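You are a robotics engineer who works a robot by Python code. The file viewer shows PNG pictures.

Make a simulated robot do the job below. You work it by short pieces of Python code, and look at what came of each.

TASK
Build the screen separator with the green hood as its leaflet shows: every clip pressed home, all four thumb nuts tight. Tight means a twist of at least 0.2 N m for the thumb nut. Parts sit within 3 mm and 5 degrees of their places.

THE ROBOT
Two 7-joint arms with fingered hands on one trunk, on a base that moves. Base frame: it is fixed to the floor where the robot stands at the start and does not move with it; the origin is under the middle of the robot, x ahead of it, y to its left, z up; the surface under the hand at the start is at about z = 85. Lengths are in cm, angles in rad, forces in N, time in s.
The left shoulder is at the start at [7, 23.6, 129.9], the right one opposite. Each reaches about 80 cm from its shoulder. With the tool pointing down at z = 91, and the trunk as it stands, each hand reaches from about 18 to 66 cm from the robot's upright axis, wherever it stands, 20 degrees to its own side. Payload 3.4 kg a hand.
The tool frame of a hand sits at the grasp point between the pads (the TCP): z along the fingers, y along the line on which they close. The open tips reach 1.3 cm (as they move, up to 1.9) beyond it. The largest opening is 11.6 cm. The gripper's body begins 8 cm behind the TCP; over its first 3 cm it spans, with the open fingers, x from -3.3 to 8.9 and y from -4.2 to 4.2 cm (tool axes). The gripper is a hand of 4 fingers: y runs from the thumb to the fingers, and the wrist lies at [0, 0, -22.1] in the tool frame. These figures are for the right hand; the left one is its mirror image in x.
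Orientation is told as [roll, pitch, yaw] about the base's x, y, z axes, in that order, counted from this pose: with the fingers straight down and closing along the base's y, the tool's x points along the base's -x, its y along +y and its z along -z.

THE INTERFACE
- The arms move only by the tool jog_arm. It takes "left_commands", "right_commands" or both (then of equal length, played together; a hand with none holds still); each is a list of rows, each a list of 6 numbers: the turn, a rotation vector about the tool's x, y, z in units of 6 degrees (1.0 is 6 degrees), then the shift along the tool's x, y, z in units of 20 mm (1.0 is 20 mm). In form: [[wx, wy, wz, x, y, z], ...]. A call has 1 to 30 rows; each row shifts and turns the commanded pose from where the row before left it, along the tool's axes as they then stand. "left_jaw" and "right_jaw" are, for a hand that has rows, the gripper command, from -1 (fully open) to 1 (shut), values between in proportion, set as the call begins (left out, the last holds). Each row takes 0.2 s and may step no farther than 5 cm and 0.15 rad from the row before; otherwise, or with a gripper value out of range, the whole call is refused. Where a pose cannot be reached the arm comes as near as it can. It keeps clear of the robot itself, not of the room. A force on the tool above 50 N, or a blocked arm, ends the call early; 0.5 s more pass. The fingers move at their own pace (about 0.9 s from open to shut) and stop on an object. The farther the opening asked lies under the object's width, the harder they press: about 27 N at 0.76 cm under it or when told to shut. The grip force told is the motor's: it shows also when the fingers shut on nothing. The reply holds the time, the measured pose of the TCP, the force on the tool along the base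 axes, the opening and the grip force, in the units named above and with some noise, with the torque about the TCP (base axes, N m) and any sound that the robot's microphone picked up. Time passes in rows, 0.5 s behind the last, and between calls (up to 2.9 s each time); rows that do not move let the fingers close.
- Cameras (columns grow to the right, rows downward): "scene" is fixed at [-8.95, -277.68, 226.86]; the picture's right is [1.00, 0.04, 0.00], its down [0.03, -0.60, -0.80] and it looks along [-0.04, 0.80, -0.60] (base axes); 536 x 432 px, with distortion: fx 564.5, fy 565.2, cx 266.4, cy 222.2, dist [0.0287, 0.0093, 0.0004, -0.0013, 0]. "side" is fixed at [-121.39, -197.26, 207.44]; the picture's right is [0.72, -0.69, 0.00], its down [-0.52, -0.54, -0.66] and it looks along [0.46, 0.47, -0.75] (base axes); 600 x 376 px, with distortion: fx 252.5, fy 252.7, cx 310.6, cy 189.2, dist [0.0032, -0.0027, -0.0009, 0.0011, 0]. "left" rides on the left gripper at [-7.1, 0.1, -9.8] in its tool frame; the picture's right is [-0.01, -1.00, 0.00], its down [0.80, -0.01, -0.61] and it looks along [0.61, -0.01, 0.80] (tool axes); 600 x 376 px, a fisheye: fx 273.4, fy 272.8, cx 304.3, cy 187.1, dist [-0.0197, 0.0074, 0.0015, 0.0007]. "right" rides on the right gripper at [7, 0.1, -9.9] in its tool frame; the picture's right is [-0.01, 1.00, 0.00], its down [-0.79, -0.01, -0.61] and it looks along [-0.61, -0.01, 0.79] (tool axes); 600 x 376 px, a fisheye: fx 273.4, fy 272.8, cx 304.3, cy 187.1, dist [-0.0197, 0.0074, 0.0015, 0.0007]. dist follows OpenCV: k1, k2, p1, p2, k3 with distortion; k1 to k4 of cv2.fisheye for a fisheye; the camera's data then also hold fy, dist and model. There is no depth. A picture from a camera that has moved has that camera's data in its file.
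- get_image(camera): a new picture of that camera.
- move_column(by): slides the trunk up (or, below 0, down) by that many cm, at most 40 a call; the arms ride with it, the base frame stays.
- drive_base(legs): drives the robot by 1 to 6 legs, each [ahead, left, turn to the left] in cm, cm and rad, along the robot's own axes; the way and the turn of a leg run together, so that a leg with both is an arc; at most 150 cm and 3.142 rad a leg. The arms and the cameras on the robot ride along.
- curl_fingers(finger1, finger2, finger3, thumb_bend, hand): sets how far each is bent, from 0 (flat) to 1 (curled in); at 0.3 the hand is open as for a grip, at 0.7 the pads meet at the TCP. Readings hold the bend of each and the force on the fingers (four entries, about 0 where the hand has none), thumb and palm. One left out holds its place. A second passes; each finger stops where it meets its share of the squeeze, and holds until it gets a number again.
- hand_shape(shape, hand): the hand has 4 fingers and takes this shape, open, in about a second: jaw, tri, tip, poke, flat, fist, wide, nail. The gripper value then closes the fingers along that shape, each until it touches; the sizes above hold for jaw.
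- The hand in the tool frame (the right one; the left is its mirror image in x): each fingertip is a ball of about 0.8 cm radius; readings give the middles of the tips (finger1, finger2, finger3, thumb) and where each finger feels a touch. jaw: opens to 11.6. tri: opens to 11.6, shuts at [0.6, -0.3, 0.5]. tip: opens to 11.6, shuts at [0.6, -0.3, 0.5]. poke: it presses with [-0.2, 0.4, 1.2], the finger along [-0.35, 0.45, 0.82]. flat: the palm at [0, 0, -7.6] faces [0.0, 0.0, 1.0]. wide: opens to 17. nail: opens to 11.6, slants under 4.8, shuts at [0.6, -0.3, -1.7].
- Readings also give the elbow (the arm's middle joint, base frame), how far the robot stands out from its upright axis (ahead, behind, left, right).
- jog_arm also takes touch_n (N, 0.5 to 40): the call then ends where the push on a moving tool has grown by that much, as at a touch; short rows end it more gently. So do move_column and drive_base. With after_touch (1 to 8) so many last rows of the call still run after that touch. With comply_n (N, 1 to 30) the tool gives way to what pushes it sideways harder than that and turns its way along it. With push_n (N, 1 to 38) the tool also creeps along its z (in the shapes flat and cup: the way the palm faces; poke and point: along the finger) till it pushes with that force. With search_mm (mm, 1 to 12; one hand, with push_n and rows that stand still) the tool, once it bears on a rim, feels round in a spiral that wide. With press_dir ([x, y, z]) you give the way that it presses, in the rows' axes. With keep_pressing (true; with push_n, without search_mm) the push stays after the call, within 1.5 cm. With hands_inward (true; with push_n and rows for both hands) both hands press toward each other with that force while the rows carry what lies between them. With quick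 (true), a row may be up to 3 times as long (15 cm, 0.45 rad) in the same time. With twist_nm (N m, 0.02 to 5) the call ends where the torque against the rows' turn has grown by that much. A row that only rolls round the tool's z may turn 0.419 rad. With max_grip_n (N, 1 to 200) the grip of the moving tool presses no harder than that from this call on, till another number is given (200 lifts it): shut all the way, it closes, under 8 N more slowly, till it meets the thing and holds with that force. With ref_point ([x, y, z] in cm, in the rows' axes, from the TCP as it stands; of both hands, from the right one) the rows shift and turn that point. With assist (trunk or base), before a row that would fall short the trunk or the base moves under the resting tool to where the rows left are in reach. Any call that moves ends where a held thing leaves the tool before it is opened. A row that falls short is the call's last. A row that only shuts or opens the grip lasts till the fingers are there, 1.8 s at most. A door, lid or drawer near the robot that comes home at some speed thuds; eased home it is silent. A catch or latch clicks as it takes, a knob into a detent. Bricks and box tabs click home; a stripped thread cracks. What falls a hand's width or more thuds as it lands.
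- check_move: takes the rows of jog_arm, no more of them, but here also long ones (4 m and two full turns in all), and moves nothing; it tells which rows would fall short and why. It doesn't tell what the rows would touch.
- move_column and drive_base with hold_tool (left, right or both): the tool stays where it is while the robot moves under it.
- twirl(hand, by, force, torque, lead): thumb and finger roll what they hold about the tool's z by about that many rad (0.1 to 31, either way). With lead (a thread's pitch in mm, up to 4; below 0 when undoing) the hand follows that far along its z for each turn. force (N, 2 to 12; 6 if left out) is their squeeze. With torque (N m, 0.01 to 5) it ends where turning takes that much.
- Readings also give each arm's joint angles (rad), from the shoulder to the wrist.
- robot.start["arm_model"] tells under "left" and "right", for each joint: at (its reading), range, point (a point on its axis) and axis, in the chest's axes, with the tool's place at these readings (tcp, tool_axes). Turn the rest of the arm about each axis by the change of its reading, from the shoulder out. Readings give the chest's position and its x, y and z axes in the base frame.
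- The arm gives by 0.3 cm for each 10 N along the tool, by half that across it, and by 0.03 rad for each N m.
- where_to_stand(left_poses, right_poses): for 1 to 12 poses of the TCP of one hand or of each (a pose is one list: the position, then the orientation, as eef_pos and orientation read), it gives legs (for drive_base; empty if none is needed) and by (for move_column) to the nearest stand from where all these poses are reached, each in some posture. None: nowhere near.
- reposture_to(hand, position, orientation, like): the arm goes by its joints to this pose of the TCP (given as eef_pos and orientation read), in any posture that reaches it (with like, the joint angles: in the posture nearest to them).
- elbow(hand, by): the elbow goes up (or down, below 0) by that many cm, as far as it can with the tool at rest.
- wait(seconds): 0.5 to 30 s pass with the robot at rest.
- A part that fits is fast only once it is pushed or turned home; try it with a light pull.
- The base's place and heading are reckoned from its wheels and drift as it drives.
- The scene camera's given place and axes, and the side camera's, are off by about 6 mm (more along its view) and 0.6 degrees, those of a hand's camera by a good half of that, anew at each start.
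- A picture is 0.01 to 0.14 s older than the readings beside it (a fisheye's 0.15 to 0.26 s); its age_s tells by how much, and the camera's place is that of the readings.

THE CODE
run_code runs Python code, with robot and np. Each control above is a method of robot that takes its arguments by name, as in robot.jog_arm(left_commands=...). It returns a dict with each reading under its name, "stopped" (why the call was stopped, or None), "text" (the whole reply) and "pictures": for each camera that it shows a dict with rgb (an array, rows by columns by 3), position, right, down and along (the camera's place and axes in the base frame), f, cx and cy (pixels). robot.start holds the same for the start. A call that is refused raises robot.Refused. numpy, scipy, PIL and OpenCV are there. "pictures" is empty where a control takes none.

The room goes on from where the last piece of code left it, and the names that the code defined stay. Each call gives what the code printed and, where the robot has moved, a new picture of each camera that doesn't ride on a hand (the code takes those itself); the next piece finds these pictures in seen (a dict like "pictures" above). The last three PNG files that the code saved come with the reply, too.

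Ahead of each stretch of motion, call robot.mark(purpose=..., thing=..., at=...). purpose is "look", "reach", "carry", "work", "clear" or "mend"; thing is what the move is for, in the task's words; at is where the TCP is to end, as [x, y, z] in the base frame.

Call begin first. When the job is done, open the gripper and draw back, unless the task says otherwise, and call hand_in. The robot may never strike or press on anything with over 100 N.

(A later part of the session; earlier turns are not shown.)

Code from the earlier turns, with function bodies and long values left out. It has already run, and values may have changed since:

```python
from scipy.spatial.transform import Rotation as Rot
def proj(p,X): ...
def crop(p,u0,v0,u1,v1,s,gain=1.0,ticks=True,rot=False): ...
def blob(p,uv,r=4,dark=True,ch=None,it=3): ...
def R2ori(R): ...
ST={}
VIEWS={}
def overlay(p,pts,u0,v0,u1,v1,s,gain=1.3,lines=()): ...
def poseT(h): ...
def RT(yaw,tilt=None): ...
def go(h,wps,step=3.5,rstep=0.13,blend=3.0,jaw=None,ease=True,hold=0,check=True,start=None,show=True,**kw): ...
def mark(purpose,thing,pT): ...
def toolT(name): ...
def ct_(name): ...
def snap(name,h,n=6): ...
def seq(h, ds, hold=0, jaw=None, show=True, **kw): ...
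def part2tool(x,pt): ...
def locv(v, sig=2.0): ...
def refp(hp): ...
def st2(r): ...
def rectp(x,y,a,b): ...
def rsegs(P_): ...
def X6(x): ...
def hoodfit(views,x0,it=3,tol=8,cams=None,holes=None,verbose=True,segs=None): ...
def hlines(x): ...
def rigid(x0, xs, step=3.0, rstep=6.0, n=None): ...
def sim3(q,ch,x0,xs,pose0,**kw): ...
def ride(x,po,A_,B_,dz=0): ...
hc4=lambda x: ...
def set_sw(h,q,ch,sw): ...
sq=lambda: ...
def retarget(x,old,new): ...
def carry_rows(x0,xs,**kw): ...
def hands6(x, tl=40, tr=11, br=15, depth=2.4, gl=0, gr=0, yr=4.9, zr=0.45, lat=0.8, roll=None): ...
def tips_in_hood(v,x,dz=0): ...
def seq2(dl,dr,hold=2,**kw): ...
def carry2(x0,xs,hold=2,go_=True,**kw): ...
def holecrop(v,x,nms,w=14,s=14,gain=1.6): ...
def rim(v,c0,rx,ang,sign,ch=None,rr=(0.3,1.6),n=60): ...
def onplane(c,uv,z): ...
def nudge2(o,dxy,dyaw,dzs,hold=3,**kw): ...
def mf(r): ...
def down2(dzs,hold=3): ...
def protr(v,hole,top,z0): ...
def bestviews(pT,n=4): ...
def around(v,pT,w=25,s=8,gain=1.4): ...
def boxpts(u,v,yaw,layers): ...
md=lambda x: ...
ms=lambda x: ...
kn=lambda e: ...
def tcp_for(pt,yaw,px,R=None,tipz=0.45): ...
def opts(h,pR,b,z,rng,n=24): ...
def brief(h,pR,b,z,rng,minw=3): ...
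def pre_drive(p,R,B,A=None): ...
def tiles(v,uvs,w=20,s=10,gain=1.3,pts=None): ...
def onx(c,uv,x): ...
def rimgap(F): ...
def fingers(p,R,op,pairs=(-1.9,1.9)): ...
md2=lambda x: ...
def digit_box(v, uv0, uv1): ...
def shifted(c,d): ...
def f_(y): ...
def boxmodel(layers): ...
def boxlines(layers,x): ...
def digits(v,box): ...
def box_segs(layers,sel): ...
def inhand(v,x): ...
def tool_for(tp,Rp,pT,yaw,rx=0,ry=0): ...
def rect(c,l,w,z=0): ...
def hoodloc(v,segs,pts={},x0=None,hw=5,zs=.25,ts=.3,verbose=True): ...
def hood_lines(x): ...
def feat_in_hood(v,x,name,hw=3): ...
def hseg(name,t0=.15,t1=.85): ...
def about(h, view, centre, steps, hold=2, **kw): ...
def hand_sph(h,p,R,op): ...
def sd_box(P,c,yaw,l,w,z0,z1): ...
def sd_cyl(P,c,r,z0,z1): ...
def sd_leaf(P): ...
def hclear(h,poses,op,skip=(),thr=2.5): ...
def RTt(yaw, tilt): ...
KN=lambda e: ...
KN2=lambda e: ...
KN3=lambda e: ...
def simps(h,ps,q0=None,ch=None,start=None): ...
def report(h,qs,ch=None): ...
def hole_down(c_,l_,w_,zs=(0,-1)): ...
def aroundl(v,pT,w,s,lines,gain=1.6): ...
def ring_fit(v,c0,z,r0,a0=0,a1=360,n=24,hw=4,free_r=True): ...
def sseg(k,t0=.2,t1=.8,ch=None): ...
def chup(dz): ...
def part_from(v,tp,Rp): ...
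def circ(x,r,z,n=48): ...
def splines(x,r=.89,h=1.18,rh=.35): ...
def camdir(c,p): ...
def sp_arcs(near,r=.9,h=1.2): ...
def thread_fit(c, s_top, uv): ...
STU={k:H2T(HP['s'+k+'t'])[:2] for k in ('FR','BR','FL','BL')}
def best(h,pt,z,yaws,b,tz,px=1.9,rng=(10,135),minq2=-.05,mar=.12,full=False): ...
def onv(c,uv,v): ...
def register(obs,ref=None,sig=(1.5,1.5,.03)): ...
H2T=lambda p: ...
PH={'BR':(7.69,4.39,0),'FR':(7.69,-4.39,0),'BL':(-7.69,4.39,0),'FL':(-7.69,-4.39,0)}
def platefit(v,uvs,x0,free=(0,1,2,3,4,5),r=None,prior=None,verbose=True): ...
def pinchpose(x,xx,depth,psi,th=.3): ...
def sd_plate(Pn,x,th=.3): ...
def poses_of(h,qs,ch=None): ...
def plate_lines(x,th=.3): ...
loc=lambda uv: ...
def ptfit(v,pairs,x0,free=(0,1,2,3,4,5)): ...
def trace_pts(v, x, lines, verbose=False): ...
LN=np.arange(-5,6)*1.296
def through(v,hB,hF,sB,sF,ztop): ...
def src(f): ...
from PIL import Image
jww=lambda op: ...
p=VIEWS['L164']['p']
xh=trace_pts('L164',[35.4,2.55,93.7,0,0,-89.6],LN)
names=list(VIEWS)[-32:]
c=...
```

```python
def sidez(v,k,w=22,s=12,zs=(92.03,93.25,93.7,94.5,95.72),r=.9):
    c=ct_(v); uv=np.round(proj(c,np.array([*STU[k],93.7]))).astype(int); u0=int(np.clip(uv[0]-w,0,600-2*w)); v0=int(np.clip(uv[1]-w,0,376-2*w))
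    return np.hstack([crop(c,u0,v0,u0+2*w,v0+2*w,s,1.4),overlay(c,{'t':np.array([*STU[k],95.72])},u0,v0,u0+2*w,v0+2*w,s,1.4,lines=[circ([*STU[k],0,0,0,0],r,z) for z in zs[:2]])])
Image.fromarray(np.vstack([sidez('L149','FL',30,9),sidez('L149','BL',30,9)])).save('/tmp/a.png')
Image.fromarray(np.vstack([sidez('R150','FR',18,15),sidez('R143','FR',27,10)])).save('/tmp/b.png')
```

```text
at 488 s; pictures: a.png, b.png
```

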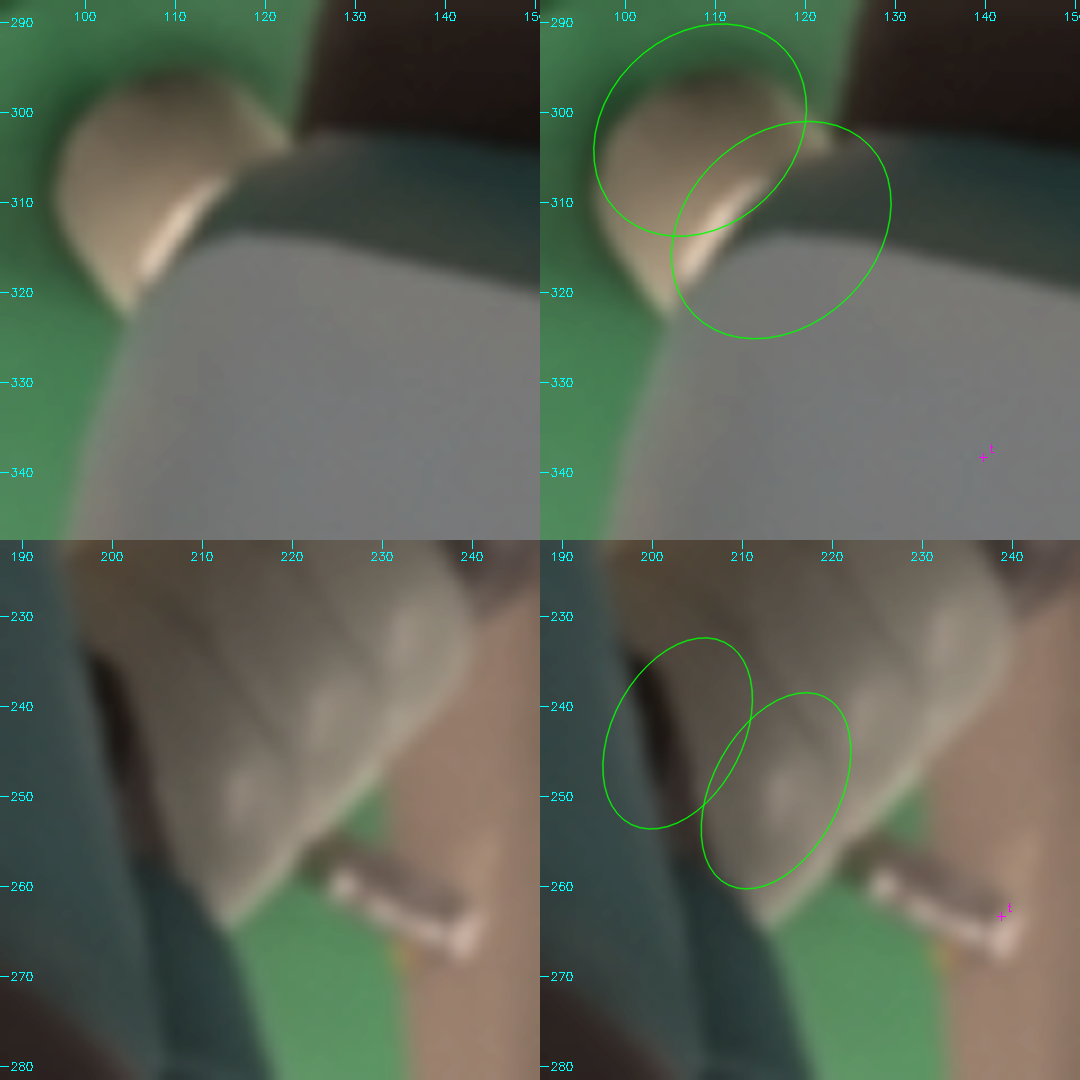

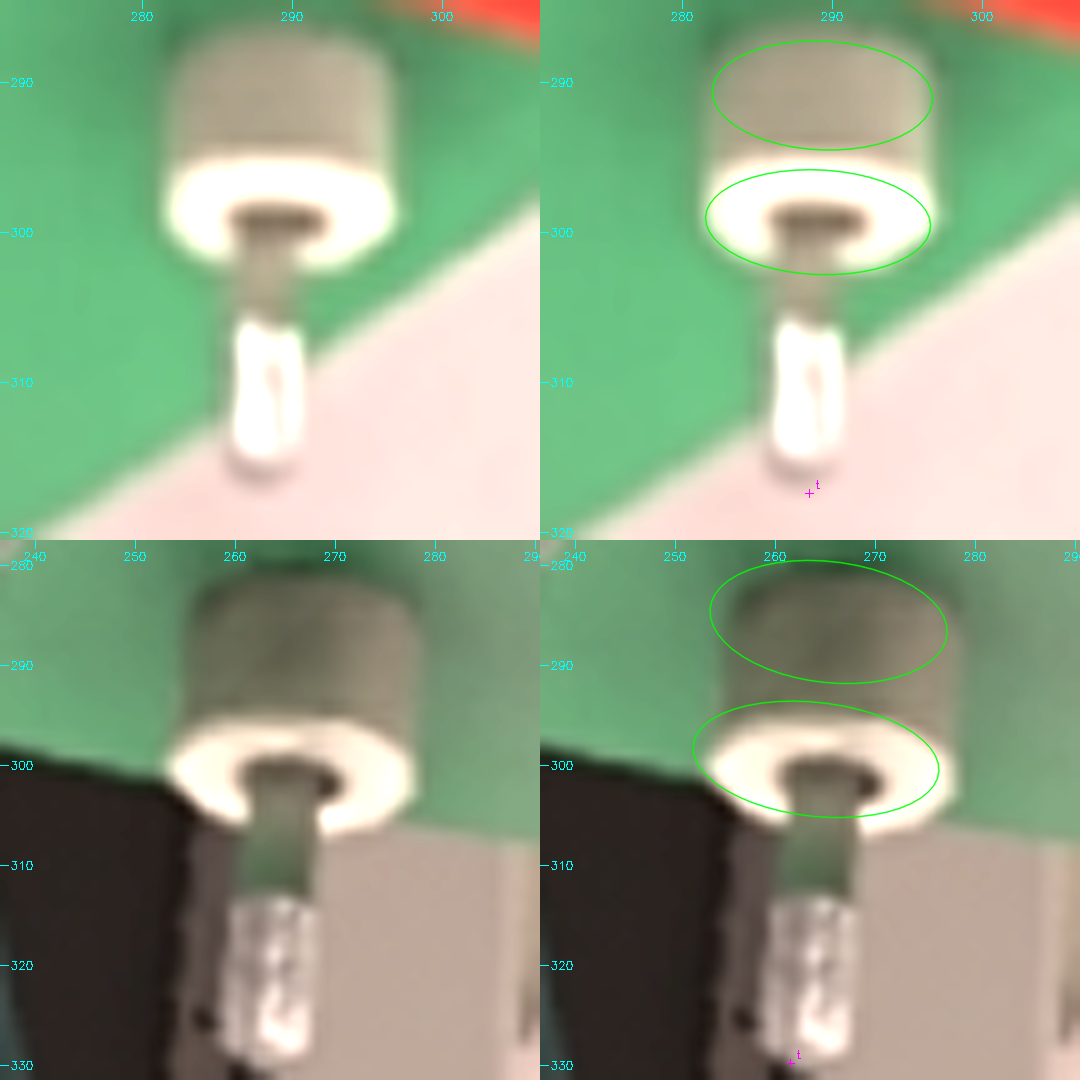

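```python
xg=platefit('L164',{'BR':(289.2,253),'FR':(355.8,251.5),'BL':(294.2,306),'FL':(344.3,304.8)},[32.37,31.24,86.52,0,0,-88.8],r=False)
xg2=platefit('L164',{'BR':(289.2,253),'FR':(355.8,251.5),'BL':(294.2,306),'FL':(344.3,304.8)},[32.37,31.24,86.52,0,0,-88.8],free=(0,1,5),r=False)
P,R=poseT('left'); Rg=RT(-88.8)
tg=np.array([32.37,30.64,92.0])
mark('reach','gold top plate',[32.37,30.64,86])
go('left',[(np.array([32.8,25.,99.2]),Rg),(tg+[0,0,3],Rg),(tg,Rg)],step=4.2,jaw=jww(12.6),hold=1)
snap('L166','left')
Image.fromarray(crop(VIEWS['L166']['p'],0,0,600,376,2,1.2)).save('/tmp/a.png')
```

```text
L164 plate [32.47, 31.1, 86.76, 0.13, 0.15, -88.92] res [0.0, -0.02, -0.01, 0.02, -0.01, 0.02, 0.01, -0.02] {'BR': [289.2, 253.0], 'FR': [355.8, 251.5], 'BL': [294.2, 306.0], 'FL': [344.3, 304.8]}
L164 plate [32.44, 31.42, 86.52, 0.0, 0.0, -88.91] res [0.33, 0.11, -0.37, 0.27, 0.21, -0.5, -0.18, -0.44] {'BR': [289.2, 253.0], 'FR': [355.8, 251.5], 'BL': [294.2, 306.0], 'FL': [344.3, 304.8]}
left t 490.1 T [32.23 30.59 91.92] rpyT [ -0.17  -0.06 -88.67] F [-0.34 -0.54  0.4 ] M [0.03 0.   0.  ] open 12.78 gf 0.1 ff [0.1, 0.1, 0.1, 0.0, 0.0, 0.0]
    q [-0.47  0.2   0.3   1.95  0.31 -1.54 -0.17] sw 152 elbT [  2.89  24.01 117.9 ] {'leaf': (22.5, 'tip'), 'wallL': (7.8, 'hand'), 'wallB': (50.0, 'tip'), 'stud': (11.0, 'cam')} chestT [  5.43  -6.   142.73] hd -0.2
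     ["left joints allow a turn about the tool's z of: [3.665, -1.396]", 'stops so far: 1']
at 490 s; pictures: scene, side, a.png
```

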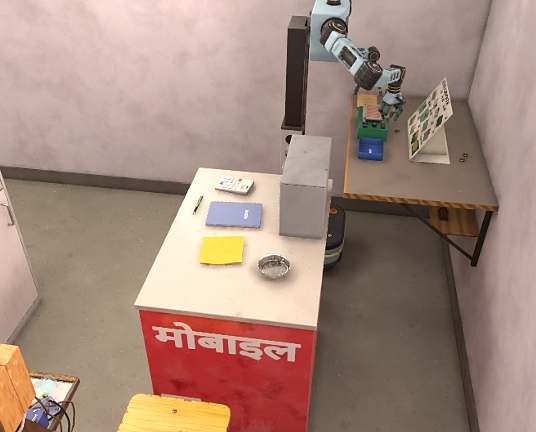

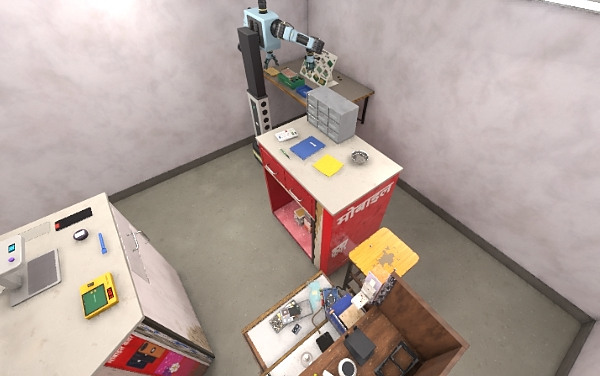

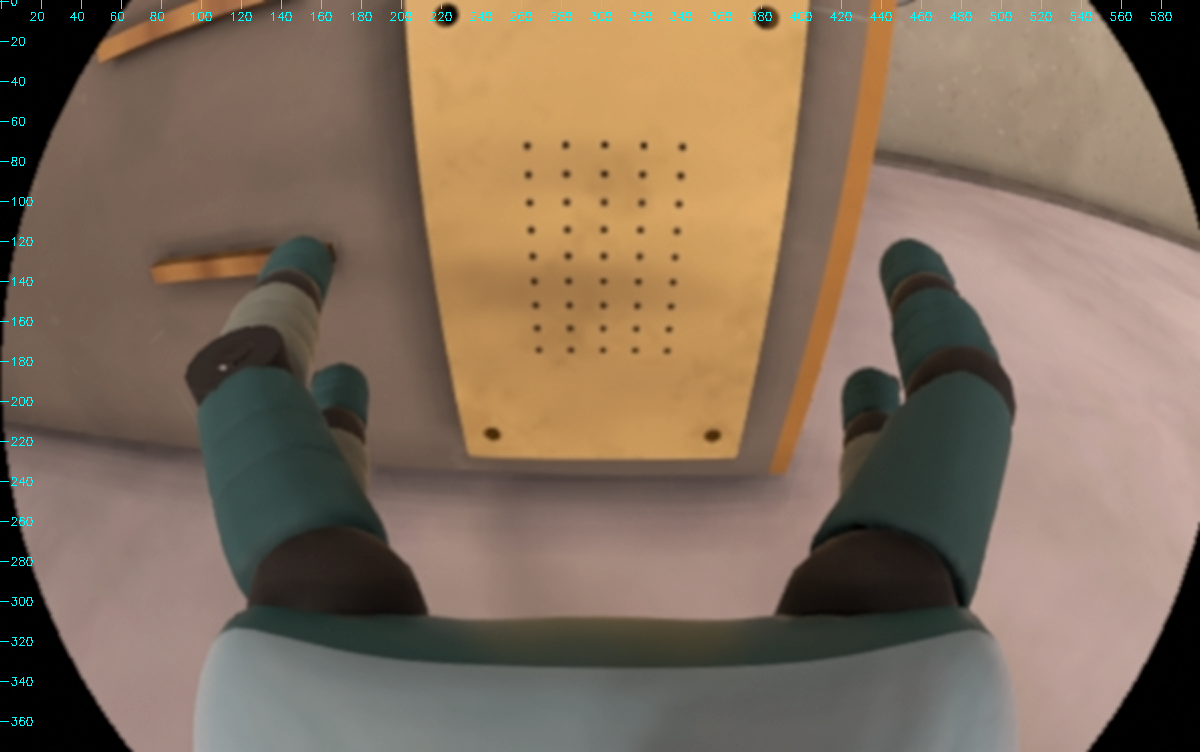

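```python
xg=platefit('L166',{'BR':(222.5,7.5),'FR':(382.7,8.5),'BL':(245.7,216.5),'FL':(355.5,217)},[32.37,31.24,86.52,0,0,-88.8],r={'BR':7.4,'FR':7.4,'BL':6,'FL':6},verbose=True) if False else platefit('L166',{'BR':(222.5,7.5),'FR':(382.7,8.5),'BL':(245.7,216.5),'FL':(355.5,217)},[32.37,31.24,86.52,0,0,-88.8],r=False)
p=VIEWS['L166']['p']
Image.fromarray(np.vstack([np.hstack([crop(p,195,0,245,30,12,1.1),crop(p,365,0,415,30,12,1.1)]),np.hstack([crop(p,220,205,270,235,12,1.2),crop(p,335,205,385,235,12,1.2)])])).save('/tmp/a.png')
Image.fromarray(overlay(ct_('L166'),{},0,0,600,376,2,1.2,lines=plate_lines(xg))).save('/tmp/b.png')
c=ct_('L166'); print(onplane(c,(166,125),85.8), toolT('L166'))
print(inhand('L166',xg))
```

```text
L166 plate [32.29, 31.1, 86.47, 0.33, -0.14, -88.89] res [-0.09, -0.24, -0.09, 0.19, 0.2, -0.0, -0.02, 0.05] {'BR': [222.5, 7.5], 'FR': [382.7, 8.5], 'BL': [245.7, 216.5], 'FL': [355.5, 217.0]}
[41.86 31.07 85.8 ] (array([32.22, 30.59, 91.93]), array([[-0.02,  1.  , -0.  ],
       [ 1.  ,  0.02, -0.  ],
       [-0.  , -0.  , -1.  ]]))
(array([0.52, 0.09, 5.45]), array([[-1.  , -0.  ,  0.  ],
       [-0.  ,  1.  , -0.01],
       [-0.  , -0.01, -1.  ]]))
at 490 s; pictures: a.png, b.png
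```

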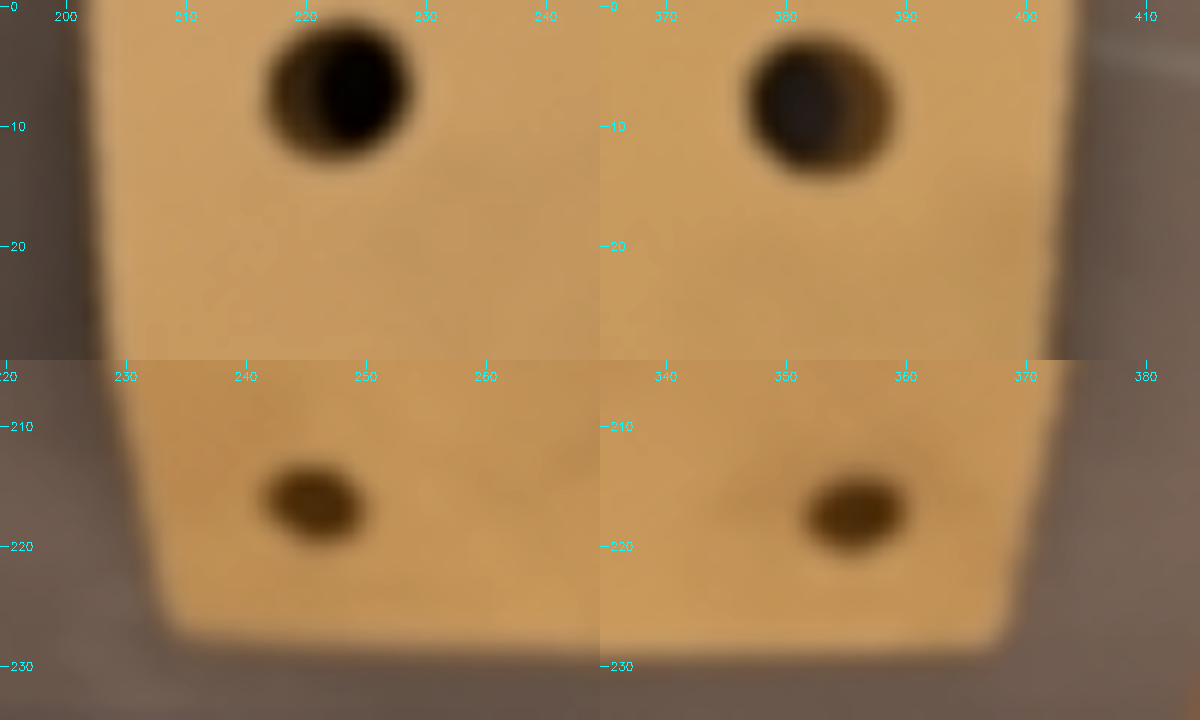

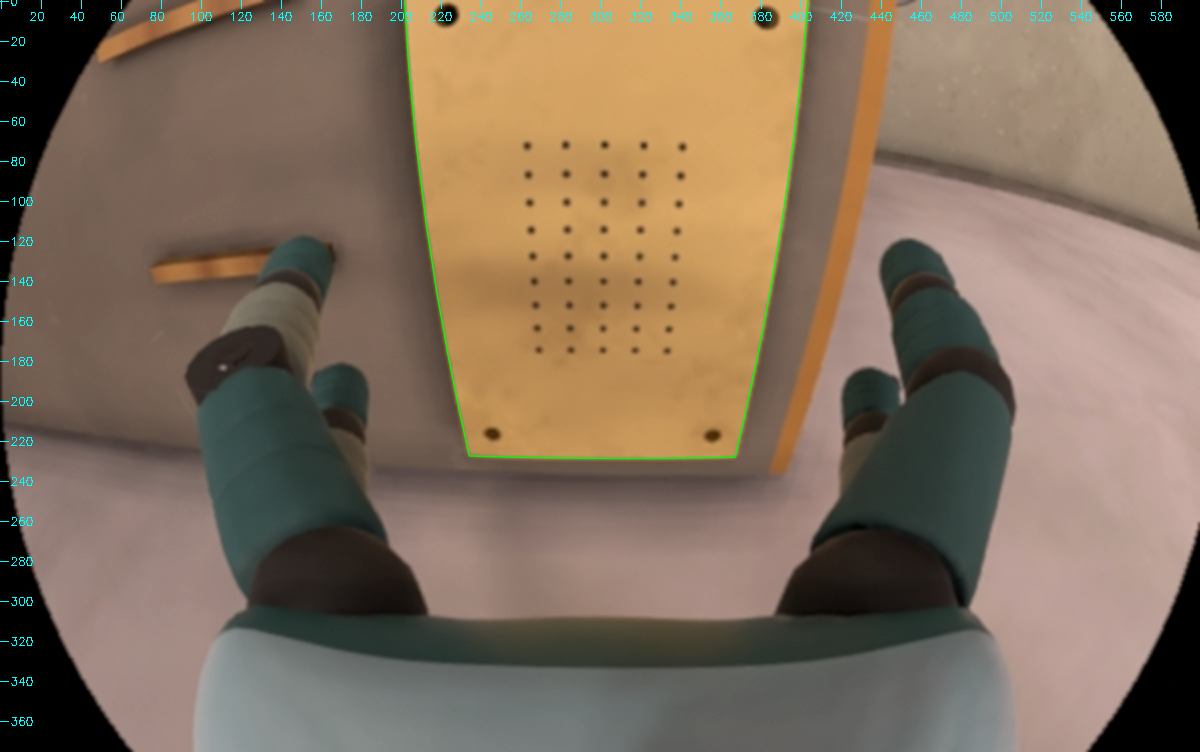

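```python
P,R=poseT('left'); Pv,Rv=toolT('L166')
d=np.array([32.29,31.10-.62,86.0])-Pv
Rg=Rot.from_rotvec(np.radians([0,0,-.15])).as_matrix()@R
go('left',[(P+[d[0],d[1],-2],Rg),(P+d+[0,0,.7],Rg)],step=2.2,hold=0)
P1,_=poseT('left')
r=seq('left',[[0,0,-.35],[0,0,(P[2]+d[2])-P1[2]+.35]],hold=1,touch_n=5)
snap('L167','left')
Image.fromarray(crop(VIEWS['L167']['p'],0,0,600,376,2,1.2)).save('/tmp/a.png'); print(ST['left_fingertips'])
```

```text
left t 491.3 T [32.51 30.48 86.88] rpyT [ -0.17  -0.06 -88.73] F [-0.41  0.05  0.  ] M [-0.    0.01 -0.02] open 12.78 gf 0.0 ff [0.0, 0.0, 0.1, 0.0, 0.1, 0.1]
    q [-0.43  0.19  0.26  1.76  0.28 -1.39 -0.19] sw 152 elbT [  3.71  23.45 117.52] {'leaf': (21.6, 'tip'), 'wallL': (7.9, 'hand'), 'wallB': (49.8, 'tip'), 'stud': (8.9, 'cam')} chestT [  5.45  -5.97 142.73] hd -0.2
     ["left joints allow a turn about the tool's z of: [3.665, -1.396]", 'stops so far: 1']
left t 492.1 T [32.42 30.4  85.9 ] rpyT [ -0.06  -0.06 -88.67] F [-0.36 -0.35  1.9 ] M [ 0.04 -0.03 -0.01] open 12.79 gf 0.0 ff [0.5, 0.9, 0.6, 0.0, 0.3, 0.0]
    q [-0.42  0.18  0.26  1.72  0.28 -1.36 -0.2 ] sw 152 elbT [  4.17  23.57 116.92] {'leaf': (21.4, 'tip'), 'wallL': (8.0, 'hand'), 'wallB': (49.8, 'tip'), 'stud': (8.6, 'cam')} chestT [  5.43  -5.98 142.74] hd -0.2
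     ['left_touch: [[-1.9, 7.09, 0.93], [1.91, 7.15, 0.95], [1.88, -7.09, 0.86], -]', "left joints allow a turn about the tool's z of: [3.665, -1.396]", 'stops so far: 1']
[[-1.91, 7.06, 0.26], [1.9, 7.13, 0.25], [1.95, -7.07, 0.22], [-1.89, -7.02, 0.26]]
at 492 s; pictures: scene, side, a.png
```

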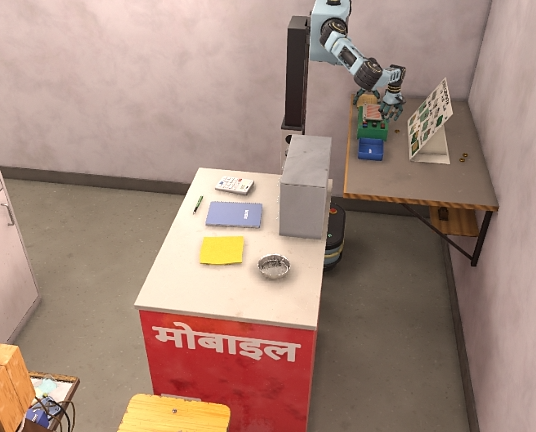

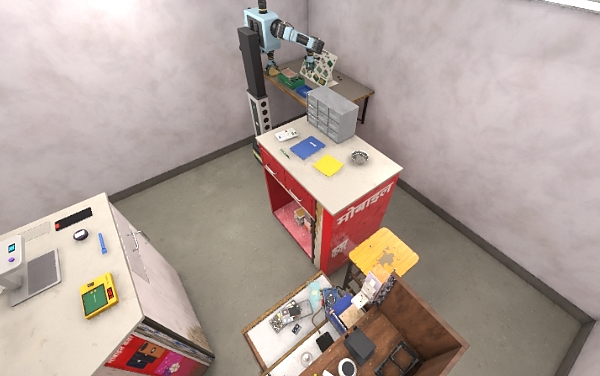

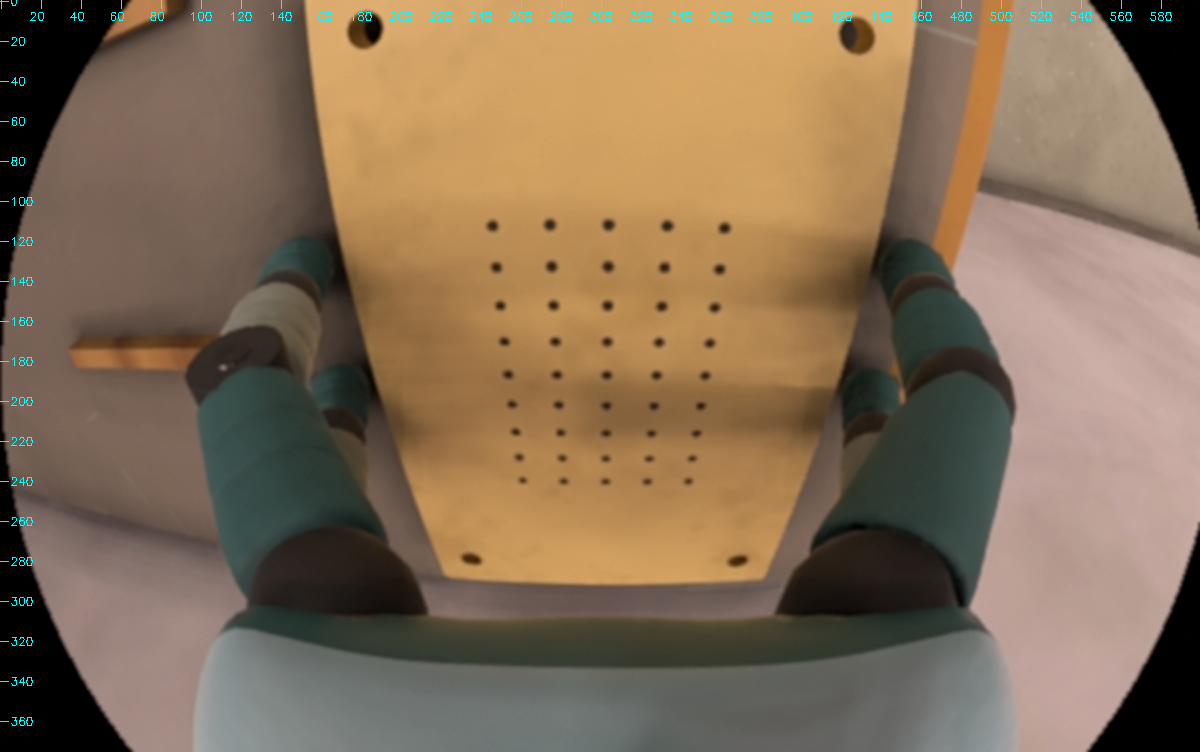

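```python
xg=platefit('L167',{'BR':(182,15),'FR':(428,17.5),'BL':(235.5,279),'FL':(368.5,280)},xg,r={'BR':10.5,'FR':10.5,'BL':6,'FL':6}); print(inhand('L167',xg)[0])
r=seq('left',[[-.06,0,.15],[-.05,0,.15],[0,0,.05]],hold=2,jaw=jww(10.15),max_grip_n=27)
print(ST['left_fingertips'])
snap('L168','left')
Image.fromarray(crop(VIEWS['L168']['p'],0,0,600,376,2,1.2)).save('/tmp/a.png')
xg=platefit('L168',{k:proj(ct_('L168'),part2tool(xg,PH[k])) for k in PH},xg,r={'BR':11,'FR':11,'BL':6.5,'FL':6.5}); print(inhand('L168',xg)[0])
```

```text
L167 plate [32.34, 31.15, 86.21, 0.09, 0.22, -88.91] res [-0.03, -0.1, -0.02, 0.01, 0.28, 0.03, -0.22, 0.06] {'BR': [182.9, 14.4], 'FR': [427.5, 17.5], 'BL': [235.3, 279.0], 'FL': [368.6, 279.9]}
[ 0.73 -0.05 -0.39]
left t 493.6 T [32.35 30.57 86.18] rpyT [ -0.    -0.11 -88.79] F [0.27 0.23 3.1 ] M [-0.    0.01 -0.03] open 10.82 gf 24.5 ff [27.0, 26.8, 25.3, 0.0, 29.0, 0.0]
    q [-0.43  0.19  0.26  1.74  0.28 -1.37 -0.2 ] sw 152 elbT [  3.69  23.59 117.34] {'leaf': (21.6, 'tip'), 'wallL': (7.9, 'hand'), 'wallB': (49.9, 'tip'), 'stud': (8.7, 'cam')} chestT [  5.41  -5.97 142.73] hd -0.2
     ['left_mean force: [-0.15, -0.15, 1.42]', 'left_touch: [[-1.84, 5.58, -0.42], [1.87, 5.66, -0.43], [1.88, -5.58, -0.29], [-1.76, -5.64, -0.33]]', 'right_mean force: [0.11, 0.07, 0.03]', "left joints allow a turn about the tool's z of: [3.665, -1.396]", 'stops so far: 1']
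[[-1.93, 6.16, 0.46], [1.87, 6.26, 0.52], [1.89, -6.15, 0.54], [-1.7, -6.02, 0.53]]
L168 plate [32.33, 31.27, 86.55, 0.02, 0.15, -88.84] res [-0.06, -0.14, -0.06, 0.09, 0.22, 0.0, -0.09, 0.06] {'BR': [180.7, 14.9], 'FR': [424.3, 16.2], 'BL': [234.3, 278.0], 'FL': [367.2, 279.0]}
[ 0.72  0.05 -0.33]
at 494 s; pictures: scene, side, a.png
```

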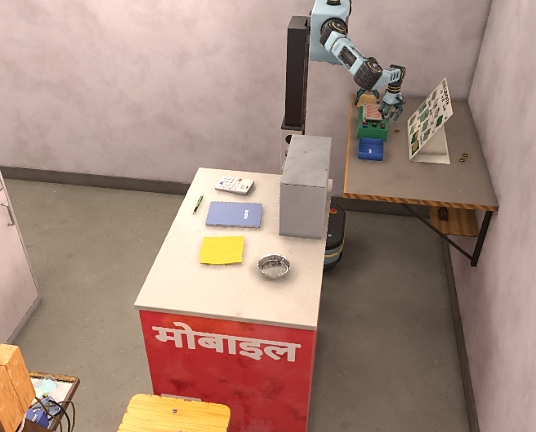

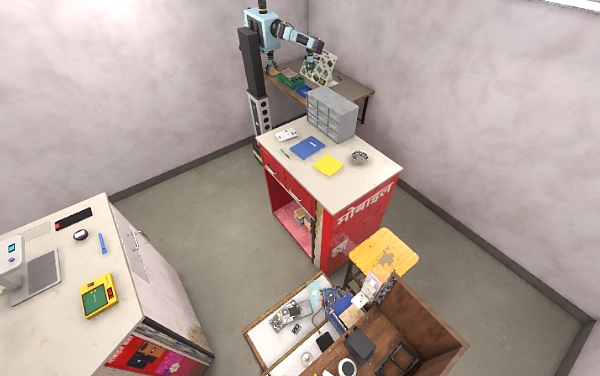

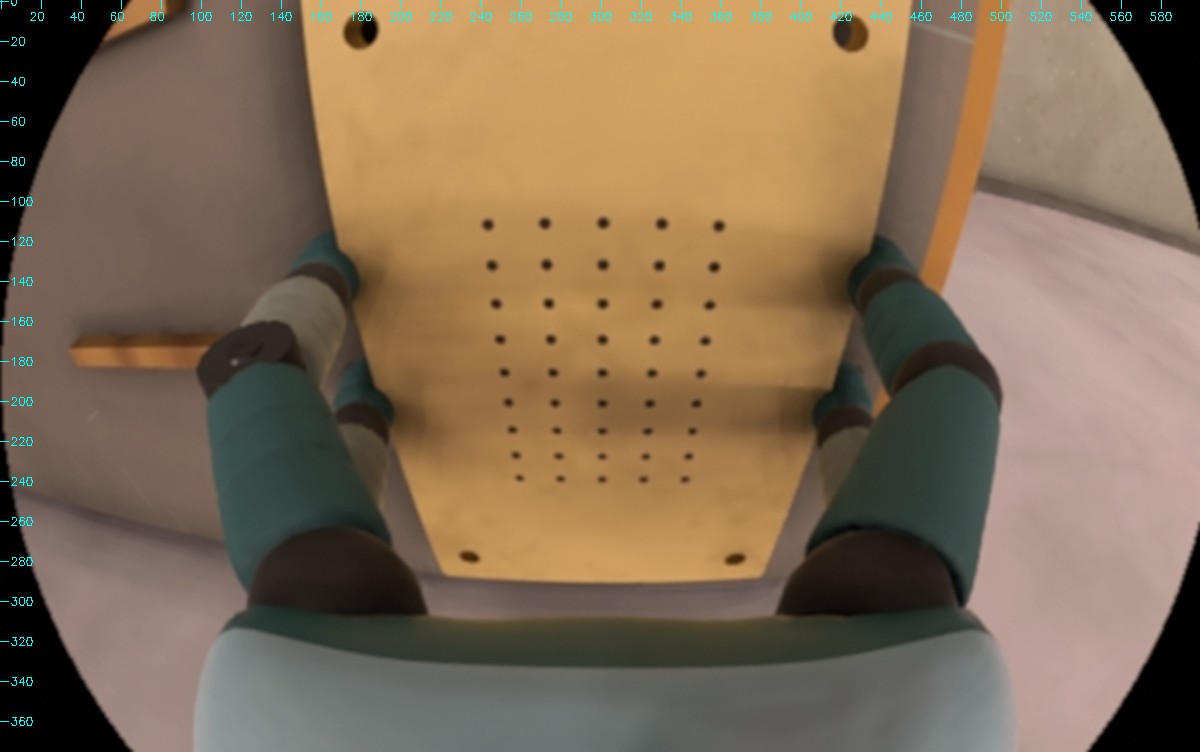

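```python
tpg,Rpg=inhand('L168',xg)
mark('carry','gold top plate',[35.35,1.85,94.8])
r=seq('left',[[0,0,.5],[0,0,1.2],[0,0,1.5],[0,0,.8]])
print(ST['left_fingertips'])
snap('L169','left')
x0=part_from('L169',tpg,Rpg)
xg=platefit('L169',{k:proj(ct_('L169'),part2tool(x0,PH[k])) for k in PH},x0,r={'BR':11,'FR':11,'BL':6.5,'FL':6.5}); print(inhand('L169',xg)[0])
Image.fromarray(crop(VIEWS['L169']['p'],0,0,600,376,2,1.2)).save('/tmp/a.png')
```

```text
left t 495.0 T [32.4  30.51 90.12] rpyT [ -0.    -0.23 -88.61] F [ 0.08  0.21 -4.6 ] M [-0.02 -0.    0.  ] open 10.78 gf 22.2 ff [25.2, 25.0, 23.2, 0.0, 27.3, 0.0]
    q [-0.46  0.2   0.29  1.89  0.3  -1.49 -0.17] sw 151 elbT [  3.04  23.96 117.54] {'leaf': (21.9, 'tip'), 'wallL': (7.8, 'hand'), 'wallB': (49.6, 'tip'), 'stud': (10.2, 'cam')} chestT [  5.67  -5.91 142.8 ] hd -0.2
     ['left_touch: [[-1.96, 5.57, -0.32], [1.87, 5.55, -0.26], [1.89, -5.5, -0.24], [-1.82, -5.62, -0.39]]', "left joints allow a turn about the tool's z of: [3.665, -1.396]", 'stops so far: 1']
[[-1.93, 6.16, 0.46], [1.87, 6.26, 0.52], [1.89, -6.15, 0.54], [-1.7, -6.02, 0.53]]
L169 plate [32.49, 31.24, 90.53, -0.02, -1.06, -88.79] res [-0.07, -0.16, -0.06, 0.08, 0.31, 0.02, -0.18, 0.07] {'BR': [178.9, 15.4], 'FR': [426.5, 17.0], 'BL': [234.5, 276.7], 'FL': [367.0, 277.9]}
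[ 0.73  0.05 -0.37]
at 495 s; pictures: scene, side, a.png
```

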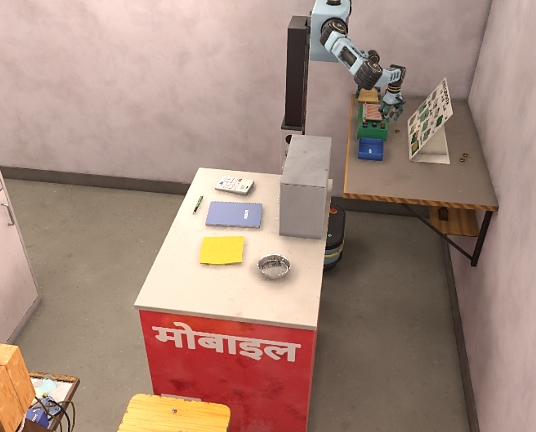

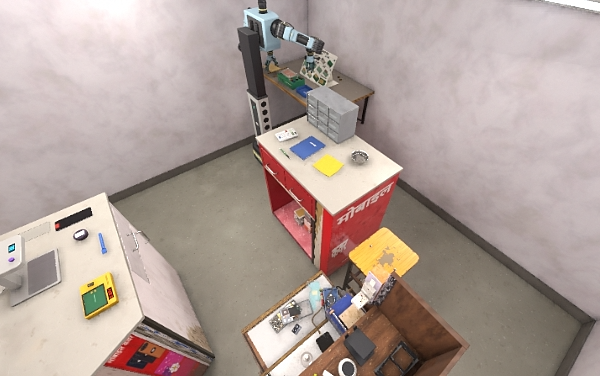

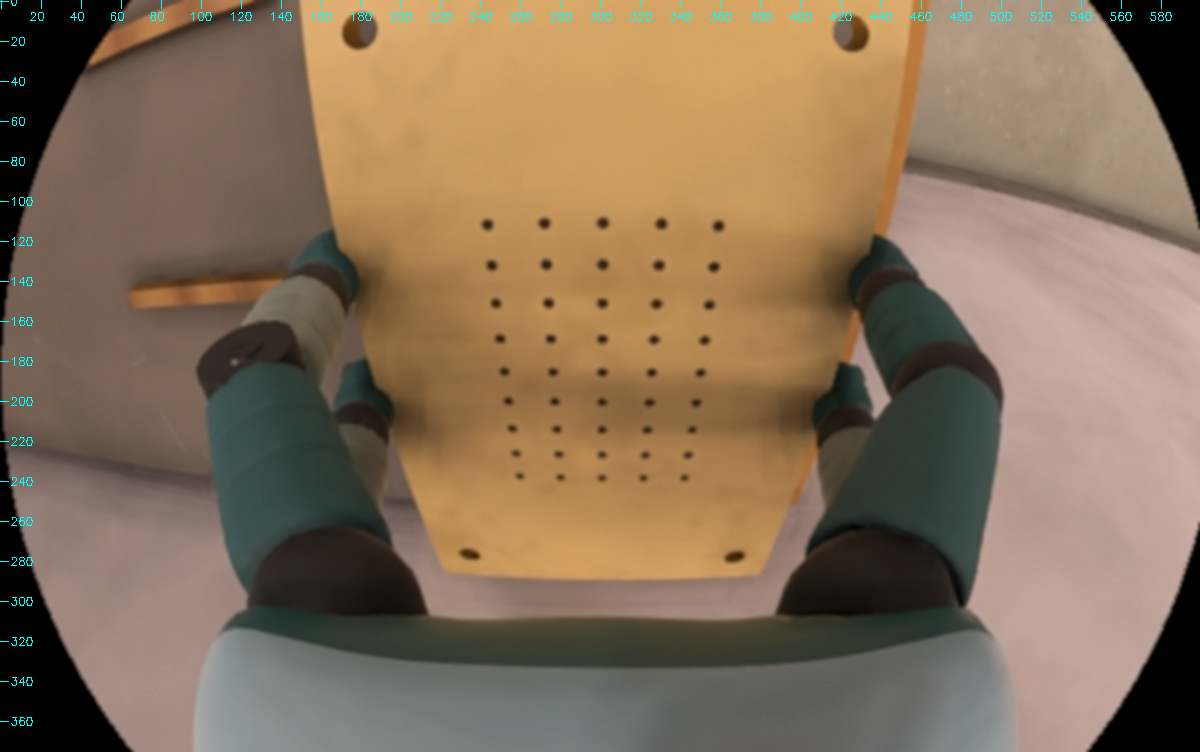

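```python
tpg,Rpg=inhand('L169',xg)
Pv,Rv=toolT('L169'); P,R=poseT('left')
pt,Rt=tool_for(tpg,Rpg,[35.39,2.48,97.2],-89.65)
print(pt,np.degrees(R2ori(Rt)),Pv,P)
dR=Rt@Rv.T
Rc=dR@R; pc=P+(pt-Pv)
go('left',[(P+[0,-.5,8.6],R),(np.array([pc[0],pc[1]+2.5,98.9]),Rc),(pc,Rc)],step=2.8,blend=2.0,hold=1)
snap('L170','left')
Image.fromarray(crop(VIEWS['L170']['p'],0,0,600,376,2,1.2)).save('/tmp/a.png')
p=VIEWS['L170']['p']
Image.fromarray(np.vstack([np.hstack([crop(p,160,0,200,32,15,1.1),crop(p,405,0,445,32,15,1.1)]),np.hstack([crop(p,215,265,255,295,15,1.2),crop(p,347,265,387,295,15,1.2)])])).save('/tmp/b.png')
```

```text
[35.35  1.75 96.82] [ -0.03   0.87 -89.52] [32.46 30.51 90.17] [32.4  30.51 90.12]
left t 498.6 T [35.28  1.72 96.84] rpyT [  0.     0.97 -89.42] F [ 0.25  0.43 -3.7 ] M [-0.03  0.03 -0.01] open 10.79 gf 22.2 ff [22.9, 23.0, 21.7, 0.0, 24.4, 0.0]
    q [-0.29 -0.11 -0.46  1.98 -0.25 -1.76  0.39] sw -163 elbT [  7.08  13.6  115.9 ] {'leaf': (14.9, 'tip'), 'wallL': (19.5, 'upper'), 'wallB': (46.9, 'tip'), 'stud': (4.4, 'tip')} chestT [  5.55  -6.11 142.71] hd -0.2
     ['left_touch: [[-1.87, 5.64, -0.28], [1.86, 5.55, -0.36], [1.91, -5.56, -0.28], [-1.77, -5.58, -0.27]]', "left joints allow a turn about the tool's z of: [4.887, 0.0]", 'stops so far: 1']
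at 499 s; pictures: scene, side, a.png, b.png
```

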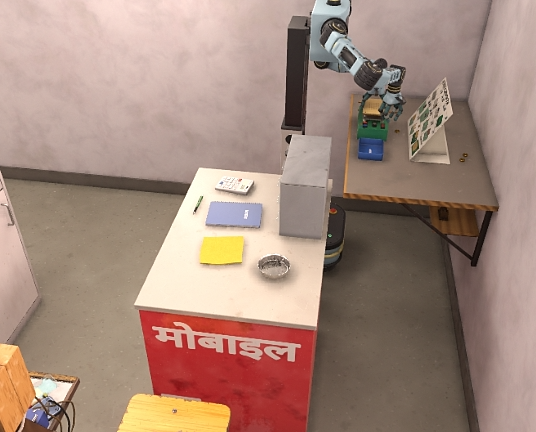

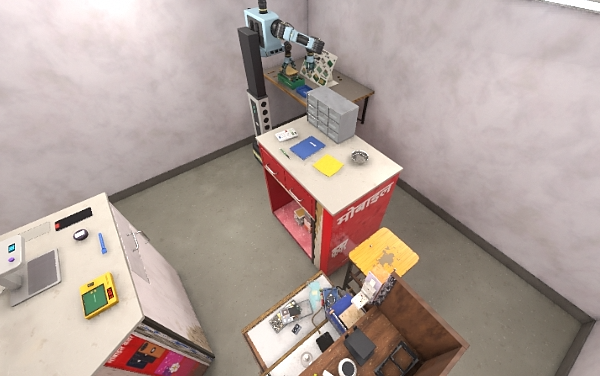

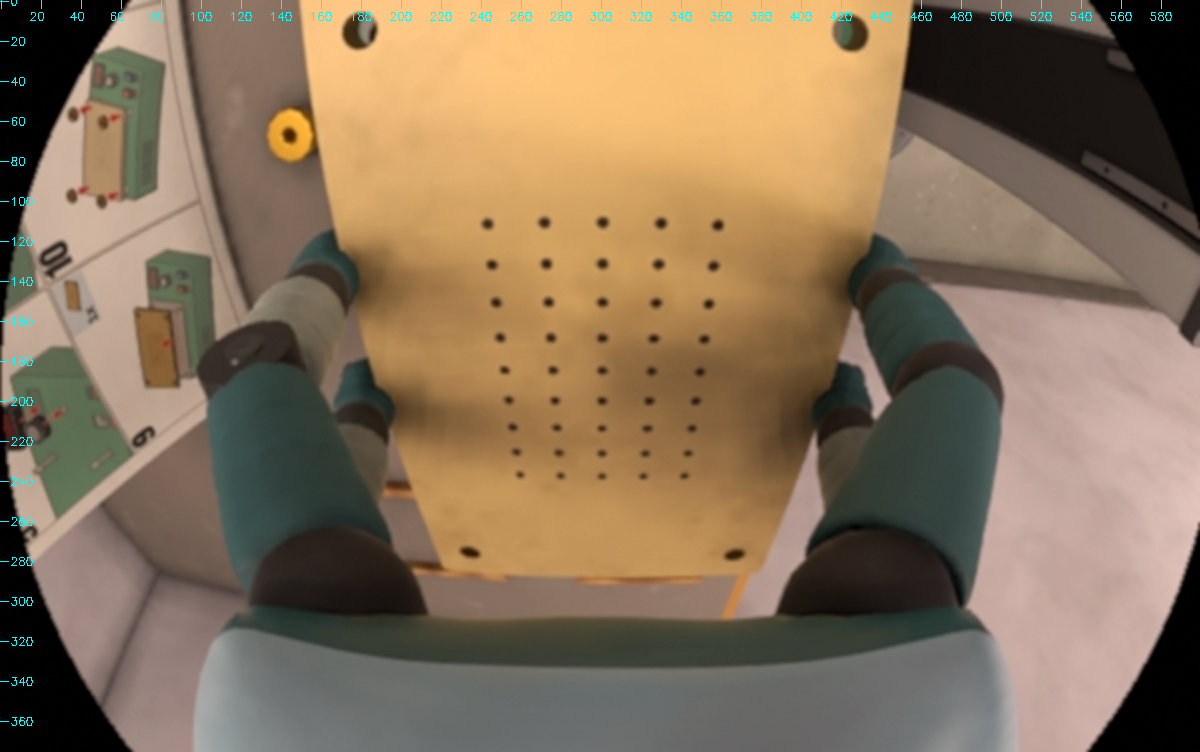

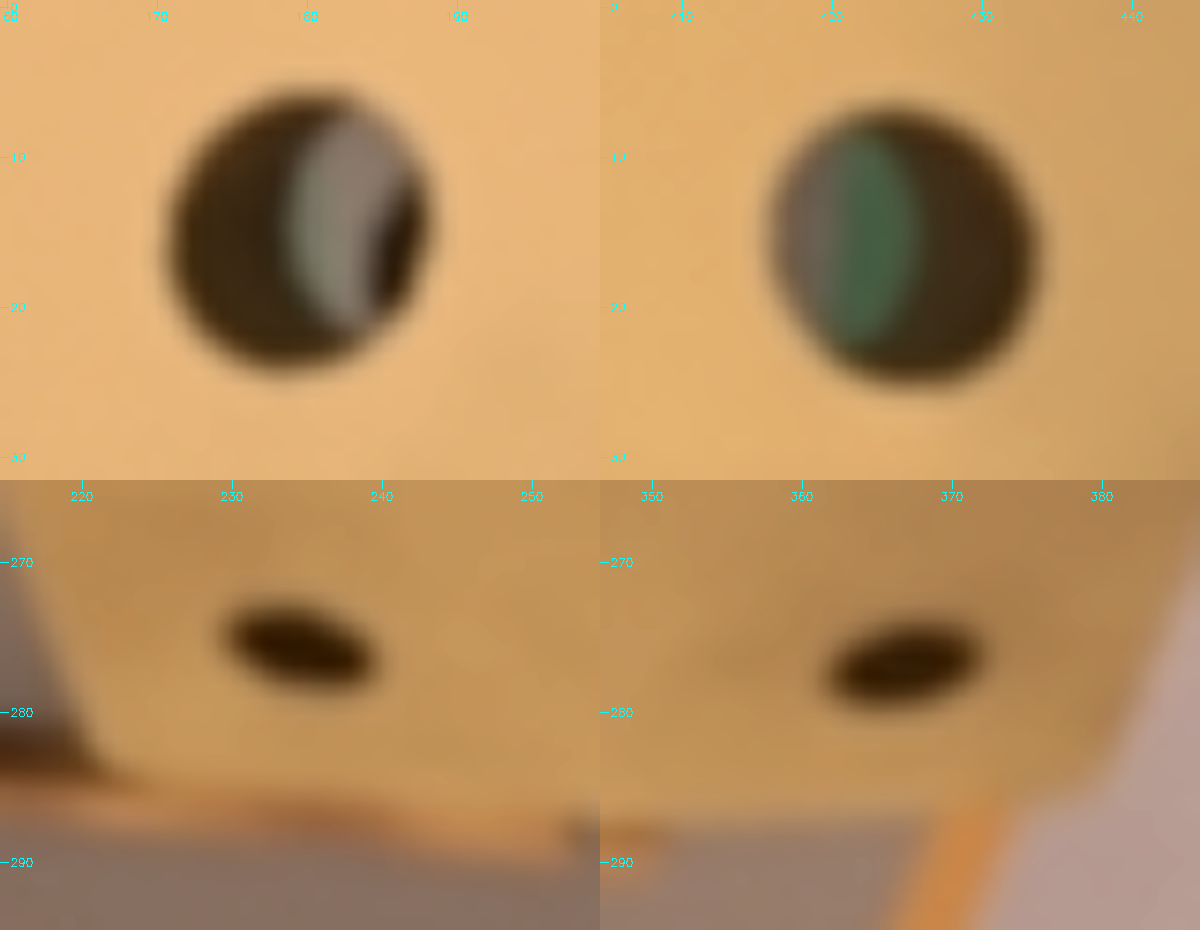

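```python
xg=platefit('L170',{'BR':(179.5,15.0),'FR':(424.9,16.1),'BL':(234.6,275.8),'FL':(366.8,277.0)},[35.39,2.48,97.2,0,0,-89.65],r=False); print(inhand('L170',xg)[0])
c=ct_('L170'); c0=ct_('L164')
SL={'BR':(39.84,-5.19,95.9),'FR':(31.04,-5.23,95.9),'BL':(39.71,10.19,95.9),'FL':(30.97,10.13,95.9)}
for k,s_ in SL.items(): print(k,proj(c,np.array(s_)).round(1),part2tool(xg,PH[k]).round(2))
print('rim',[proj(c,np.array(SL['BR'])+[r_,0,0]).round(1) for r_ in (.25,.3)])
n0=blob(c0,(155,61),6); n1=blob(c,(144.7,67.3),6); print(n0,n1,onplane(c0,n0,85.8),onplane(c,n1,85.8))
snap('R171','right')
Image.fromarray(crop(VIEWS['R171']['p'],215,245,325,345,9,1.3)).save('/tmp/b.png')
```

```text
L170 plate [35.27, 2.42, 97.1, 0.02, 0.25, -89.53] res [-0.07, -0.16, -0.06, 0.11, 0.23, 0.0, -0.09, 0.06] {'BR': [179.5, 15.0], 'FR': [424.9, 16.1], 'BL': [234.6, 275.8], 'FL': [366.8, 277.0]}
[ 0.71  0.06 -0.29]
BR [188.7  14.5] [39.72 -5.24 97.07]
FR [411.   15.7] [30.94 -5.31 97.06]
BL [236.2 261.6] [39.6  10.14 97.13]
FL [362. 263.] [30.82 10.07 97.13]
rim [array([183.2,  15.4]), array([182.1,  15.6])]
[154.58  60.93] [144.32  67.32] [48.89 -1.39 85.8 ] [48.86 -1.34 85.8 ]
at 499 s; pictures: b.png
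```

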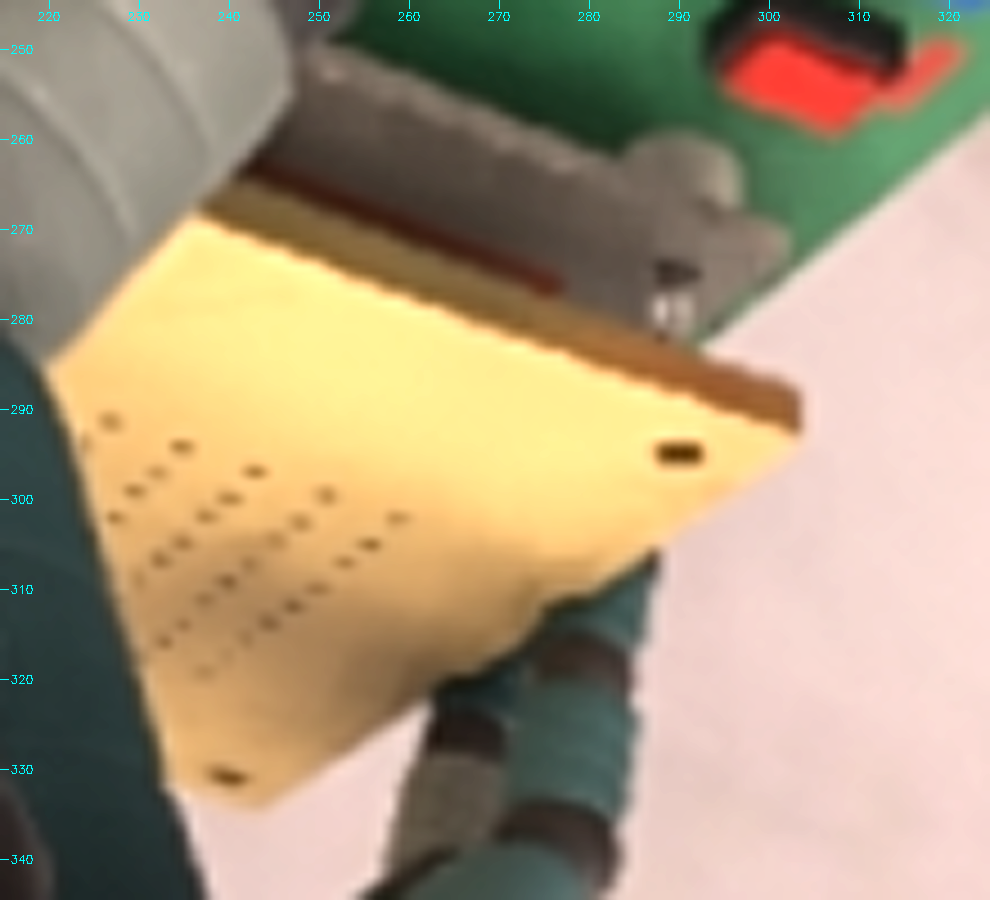

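```python
tpg,Rpg=inhand('L170',xg)
r=about('left','L170',xg[:3],[(np.array([.09,.09,-.38]),[0,0,-.1])],hold=1)
snap('L172','left')
p=VIEWS['L172']['p']
Image.fromarray(np.vstack([np.hstack([crop(p,160,0,200,32,15,1.1),crop(p,405,0,445,32,15,1.1)]),np.hstack([crop(p,215,265,255,295,15,1.2),crop(p,347,265,387,295,15,1.2)])])).save('/tmp/b.png')
print(toolT('L172')[0]-toolT('L170')[0])
```

```text
left t 499.5 T [35.26  1.77 96.36] rpyT [  0.11   0.97 -90.16] F [-0.15 -0.42 -4.3 ] M [-0.02  0.03  0.02] open 10.76 gf 22.8 ff [23.2, 23.0, 21.6, 0.0, 24.8, 0.0]
    q [-0.29 -0.11 -0.46  1.97 -0.24 -1.75  0.38] sw -163 elbT [  6.81  13.46 116.08] {'leaf': (14.6, 'tip'), 'wallL': (19.5, 'upper'), 'wallB': (46.9, 'tip'), 'stud': (4.4, 'tip')} chestT [  5.55  -6.13 142.71] hd -0.2
     ['left_touch: [[-1.84, 5.64, -0.25], [1.85, 5.59, -0.28], [1.92, -5.62, -0.27], [-1.79, -5.58, -0.29]]', "left joints allow a turn about the tool's z of: [4.887, 0.0]", 'stops so far: 1']
[ 0.08  0.03 -0.41]
at 500 s; pictures: scene, side, b.png
```

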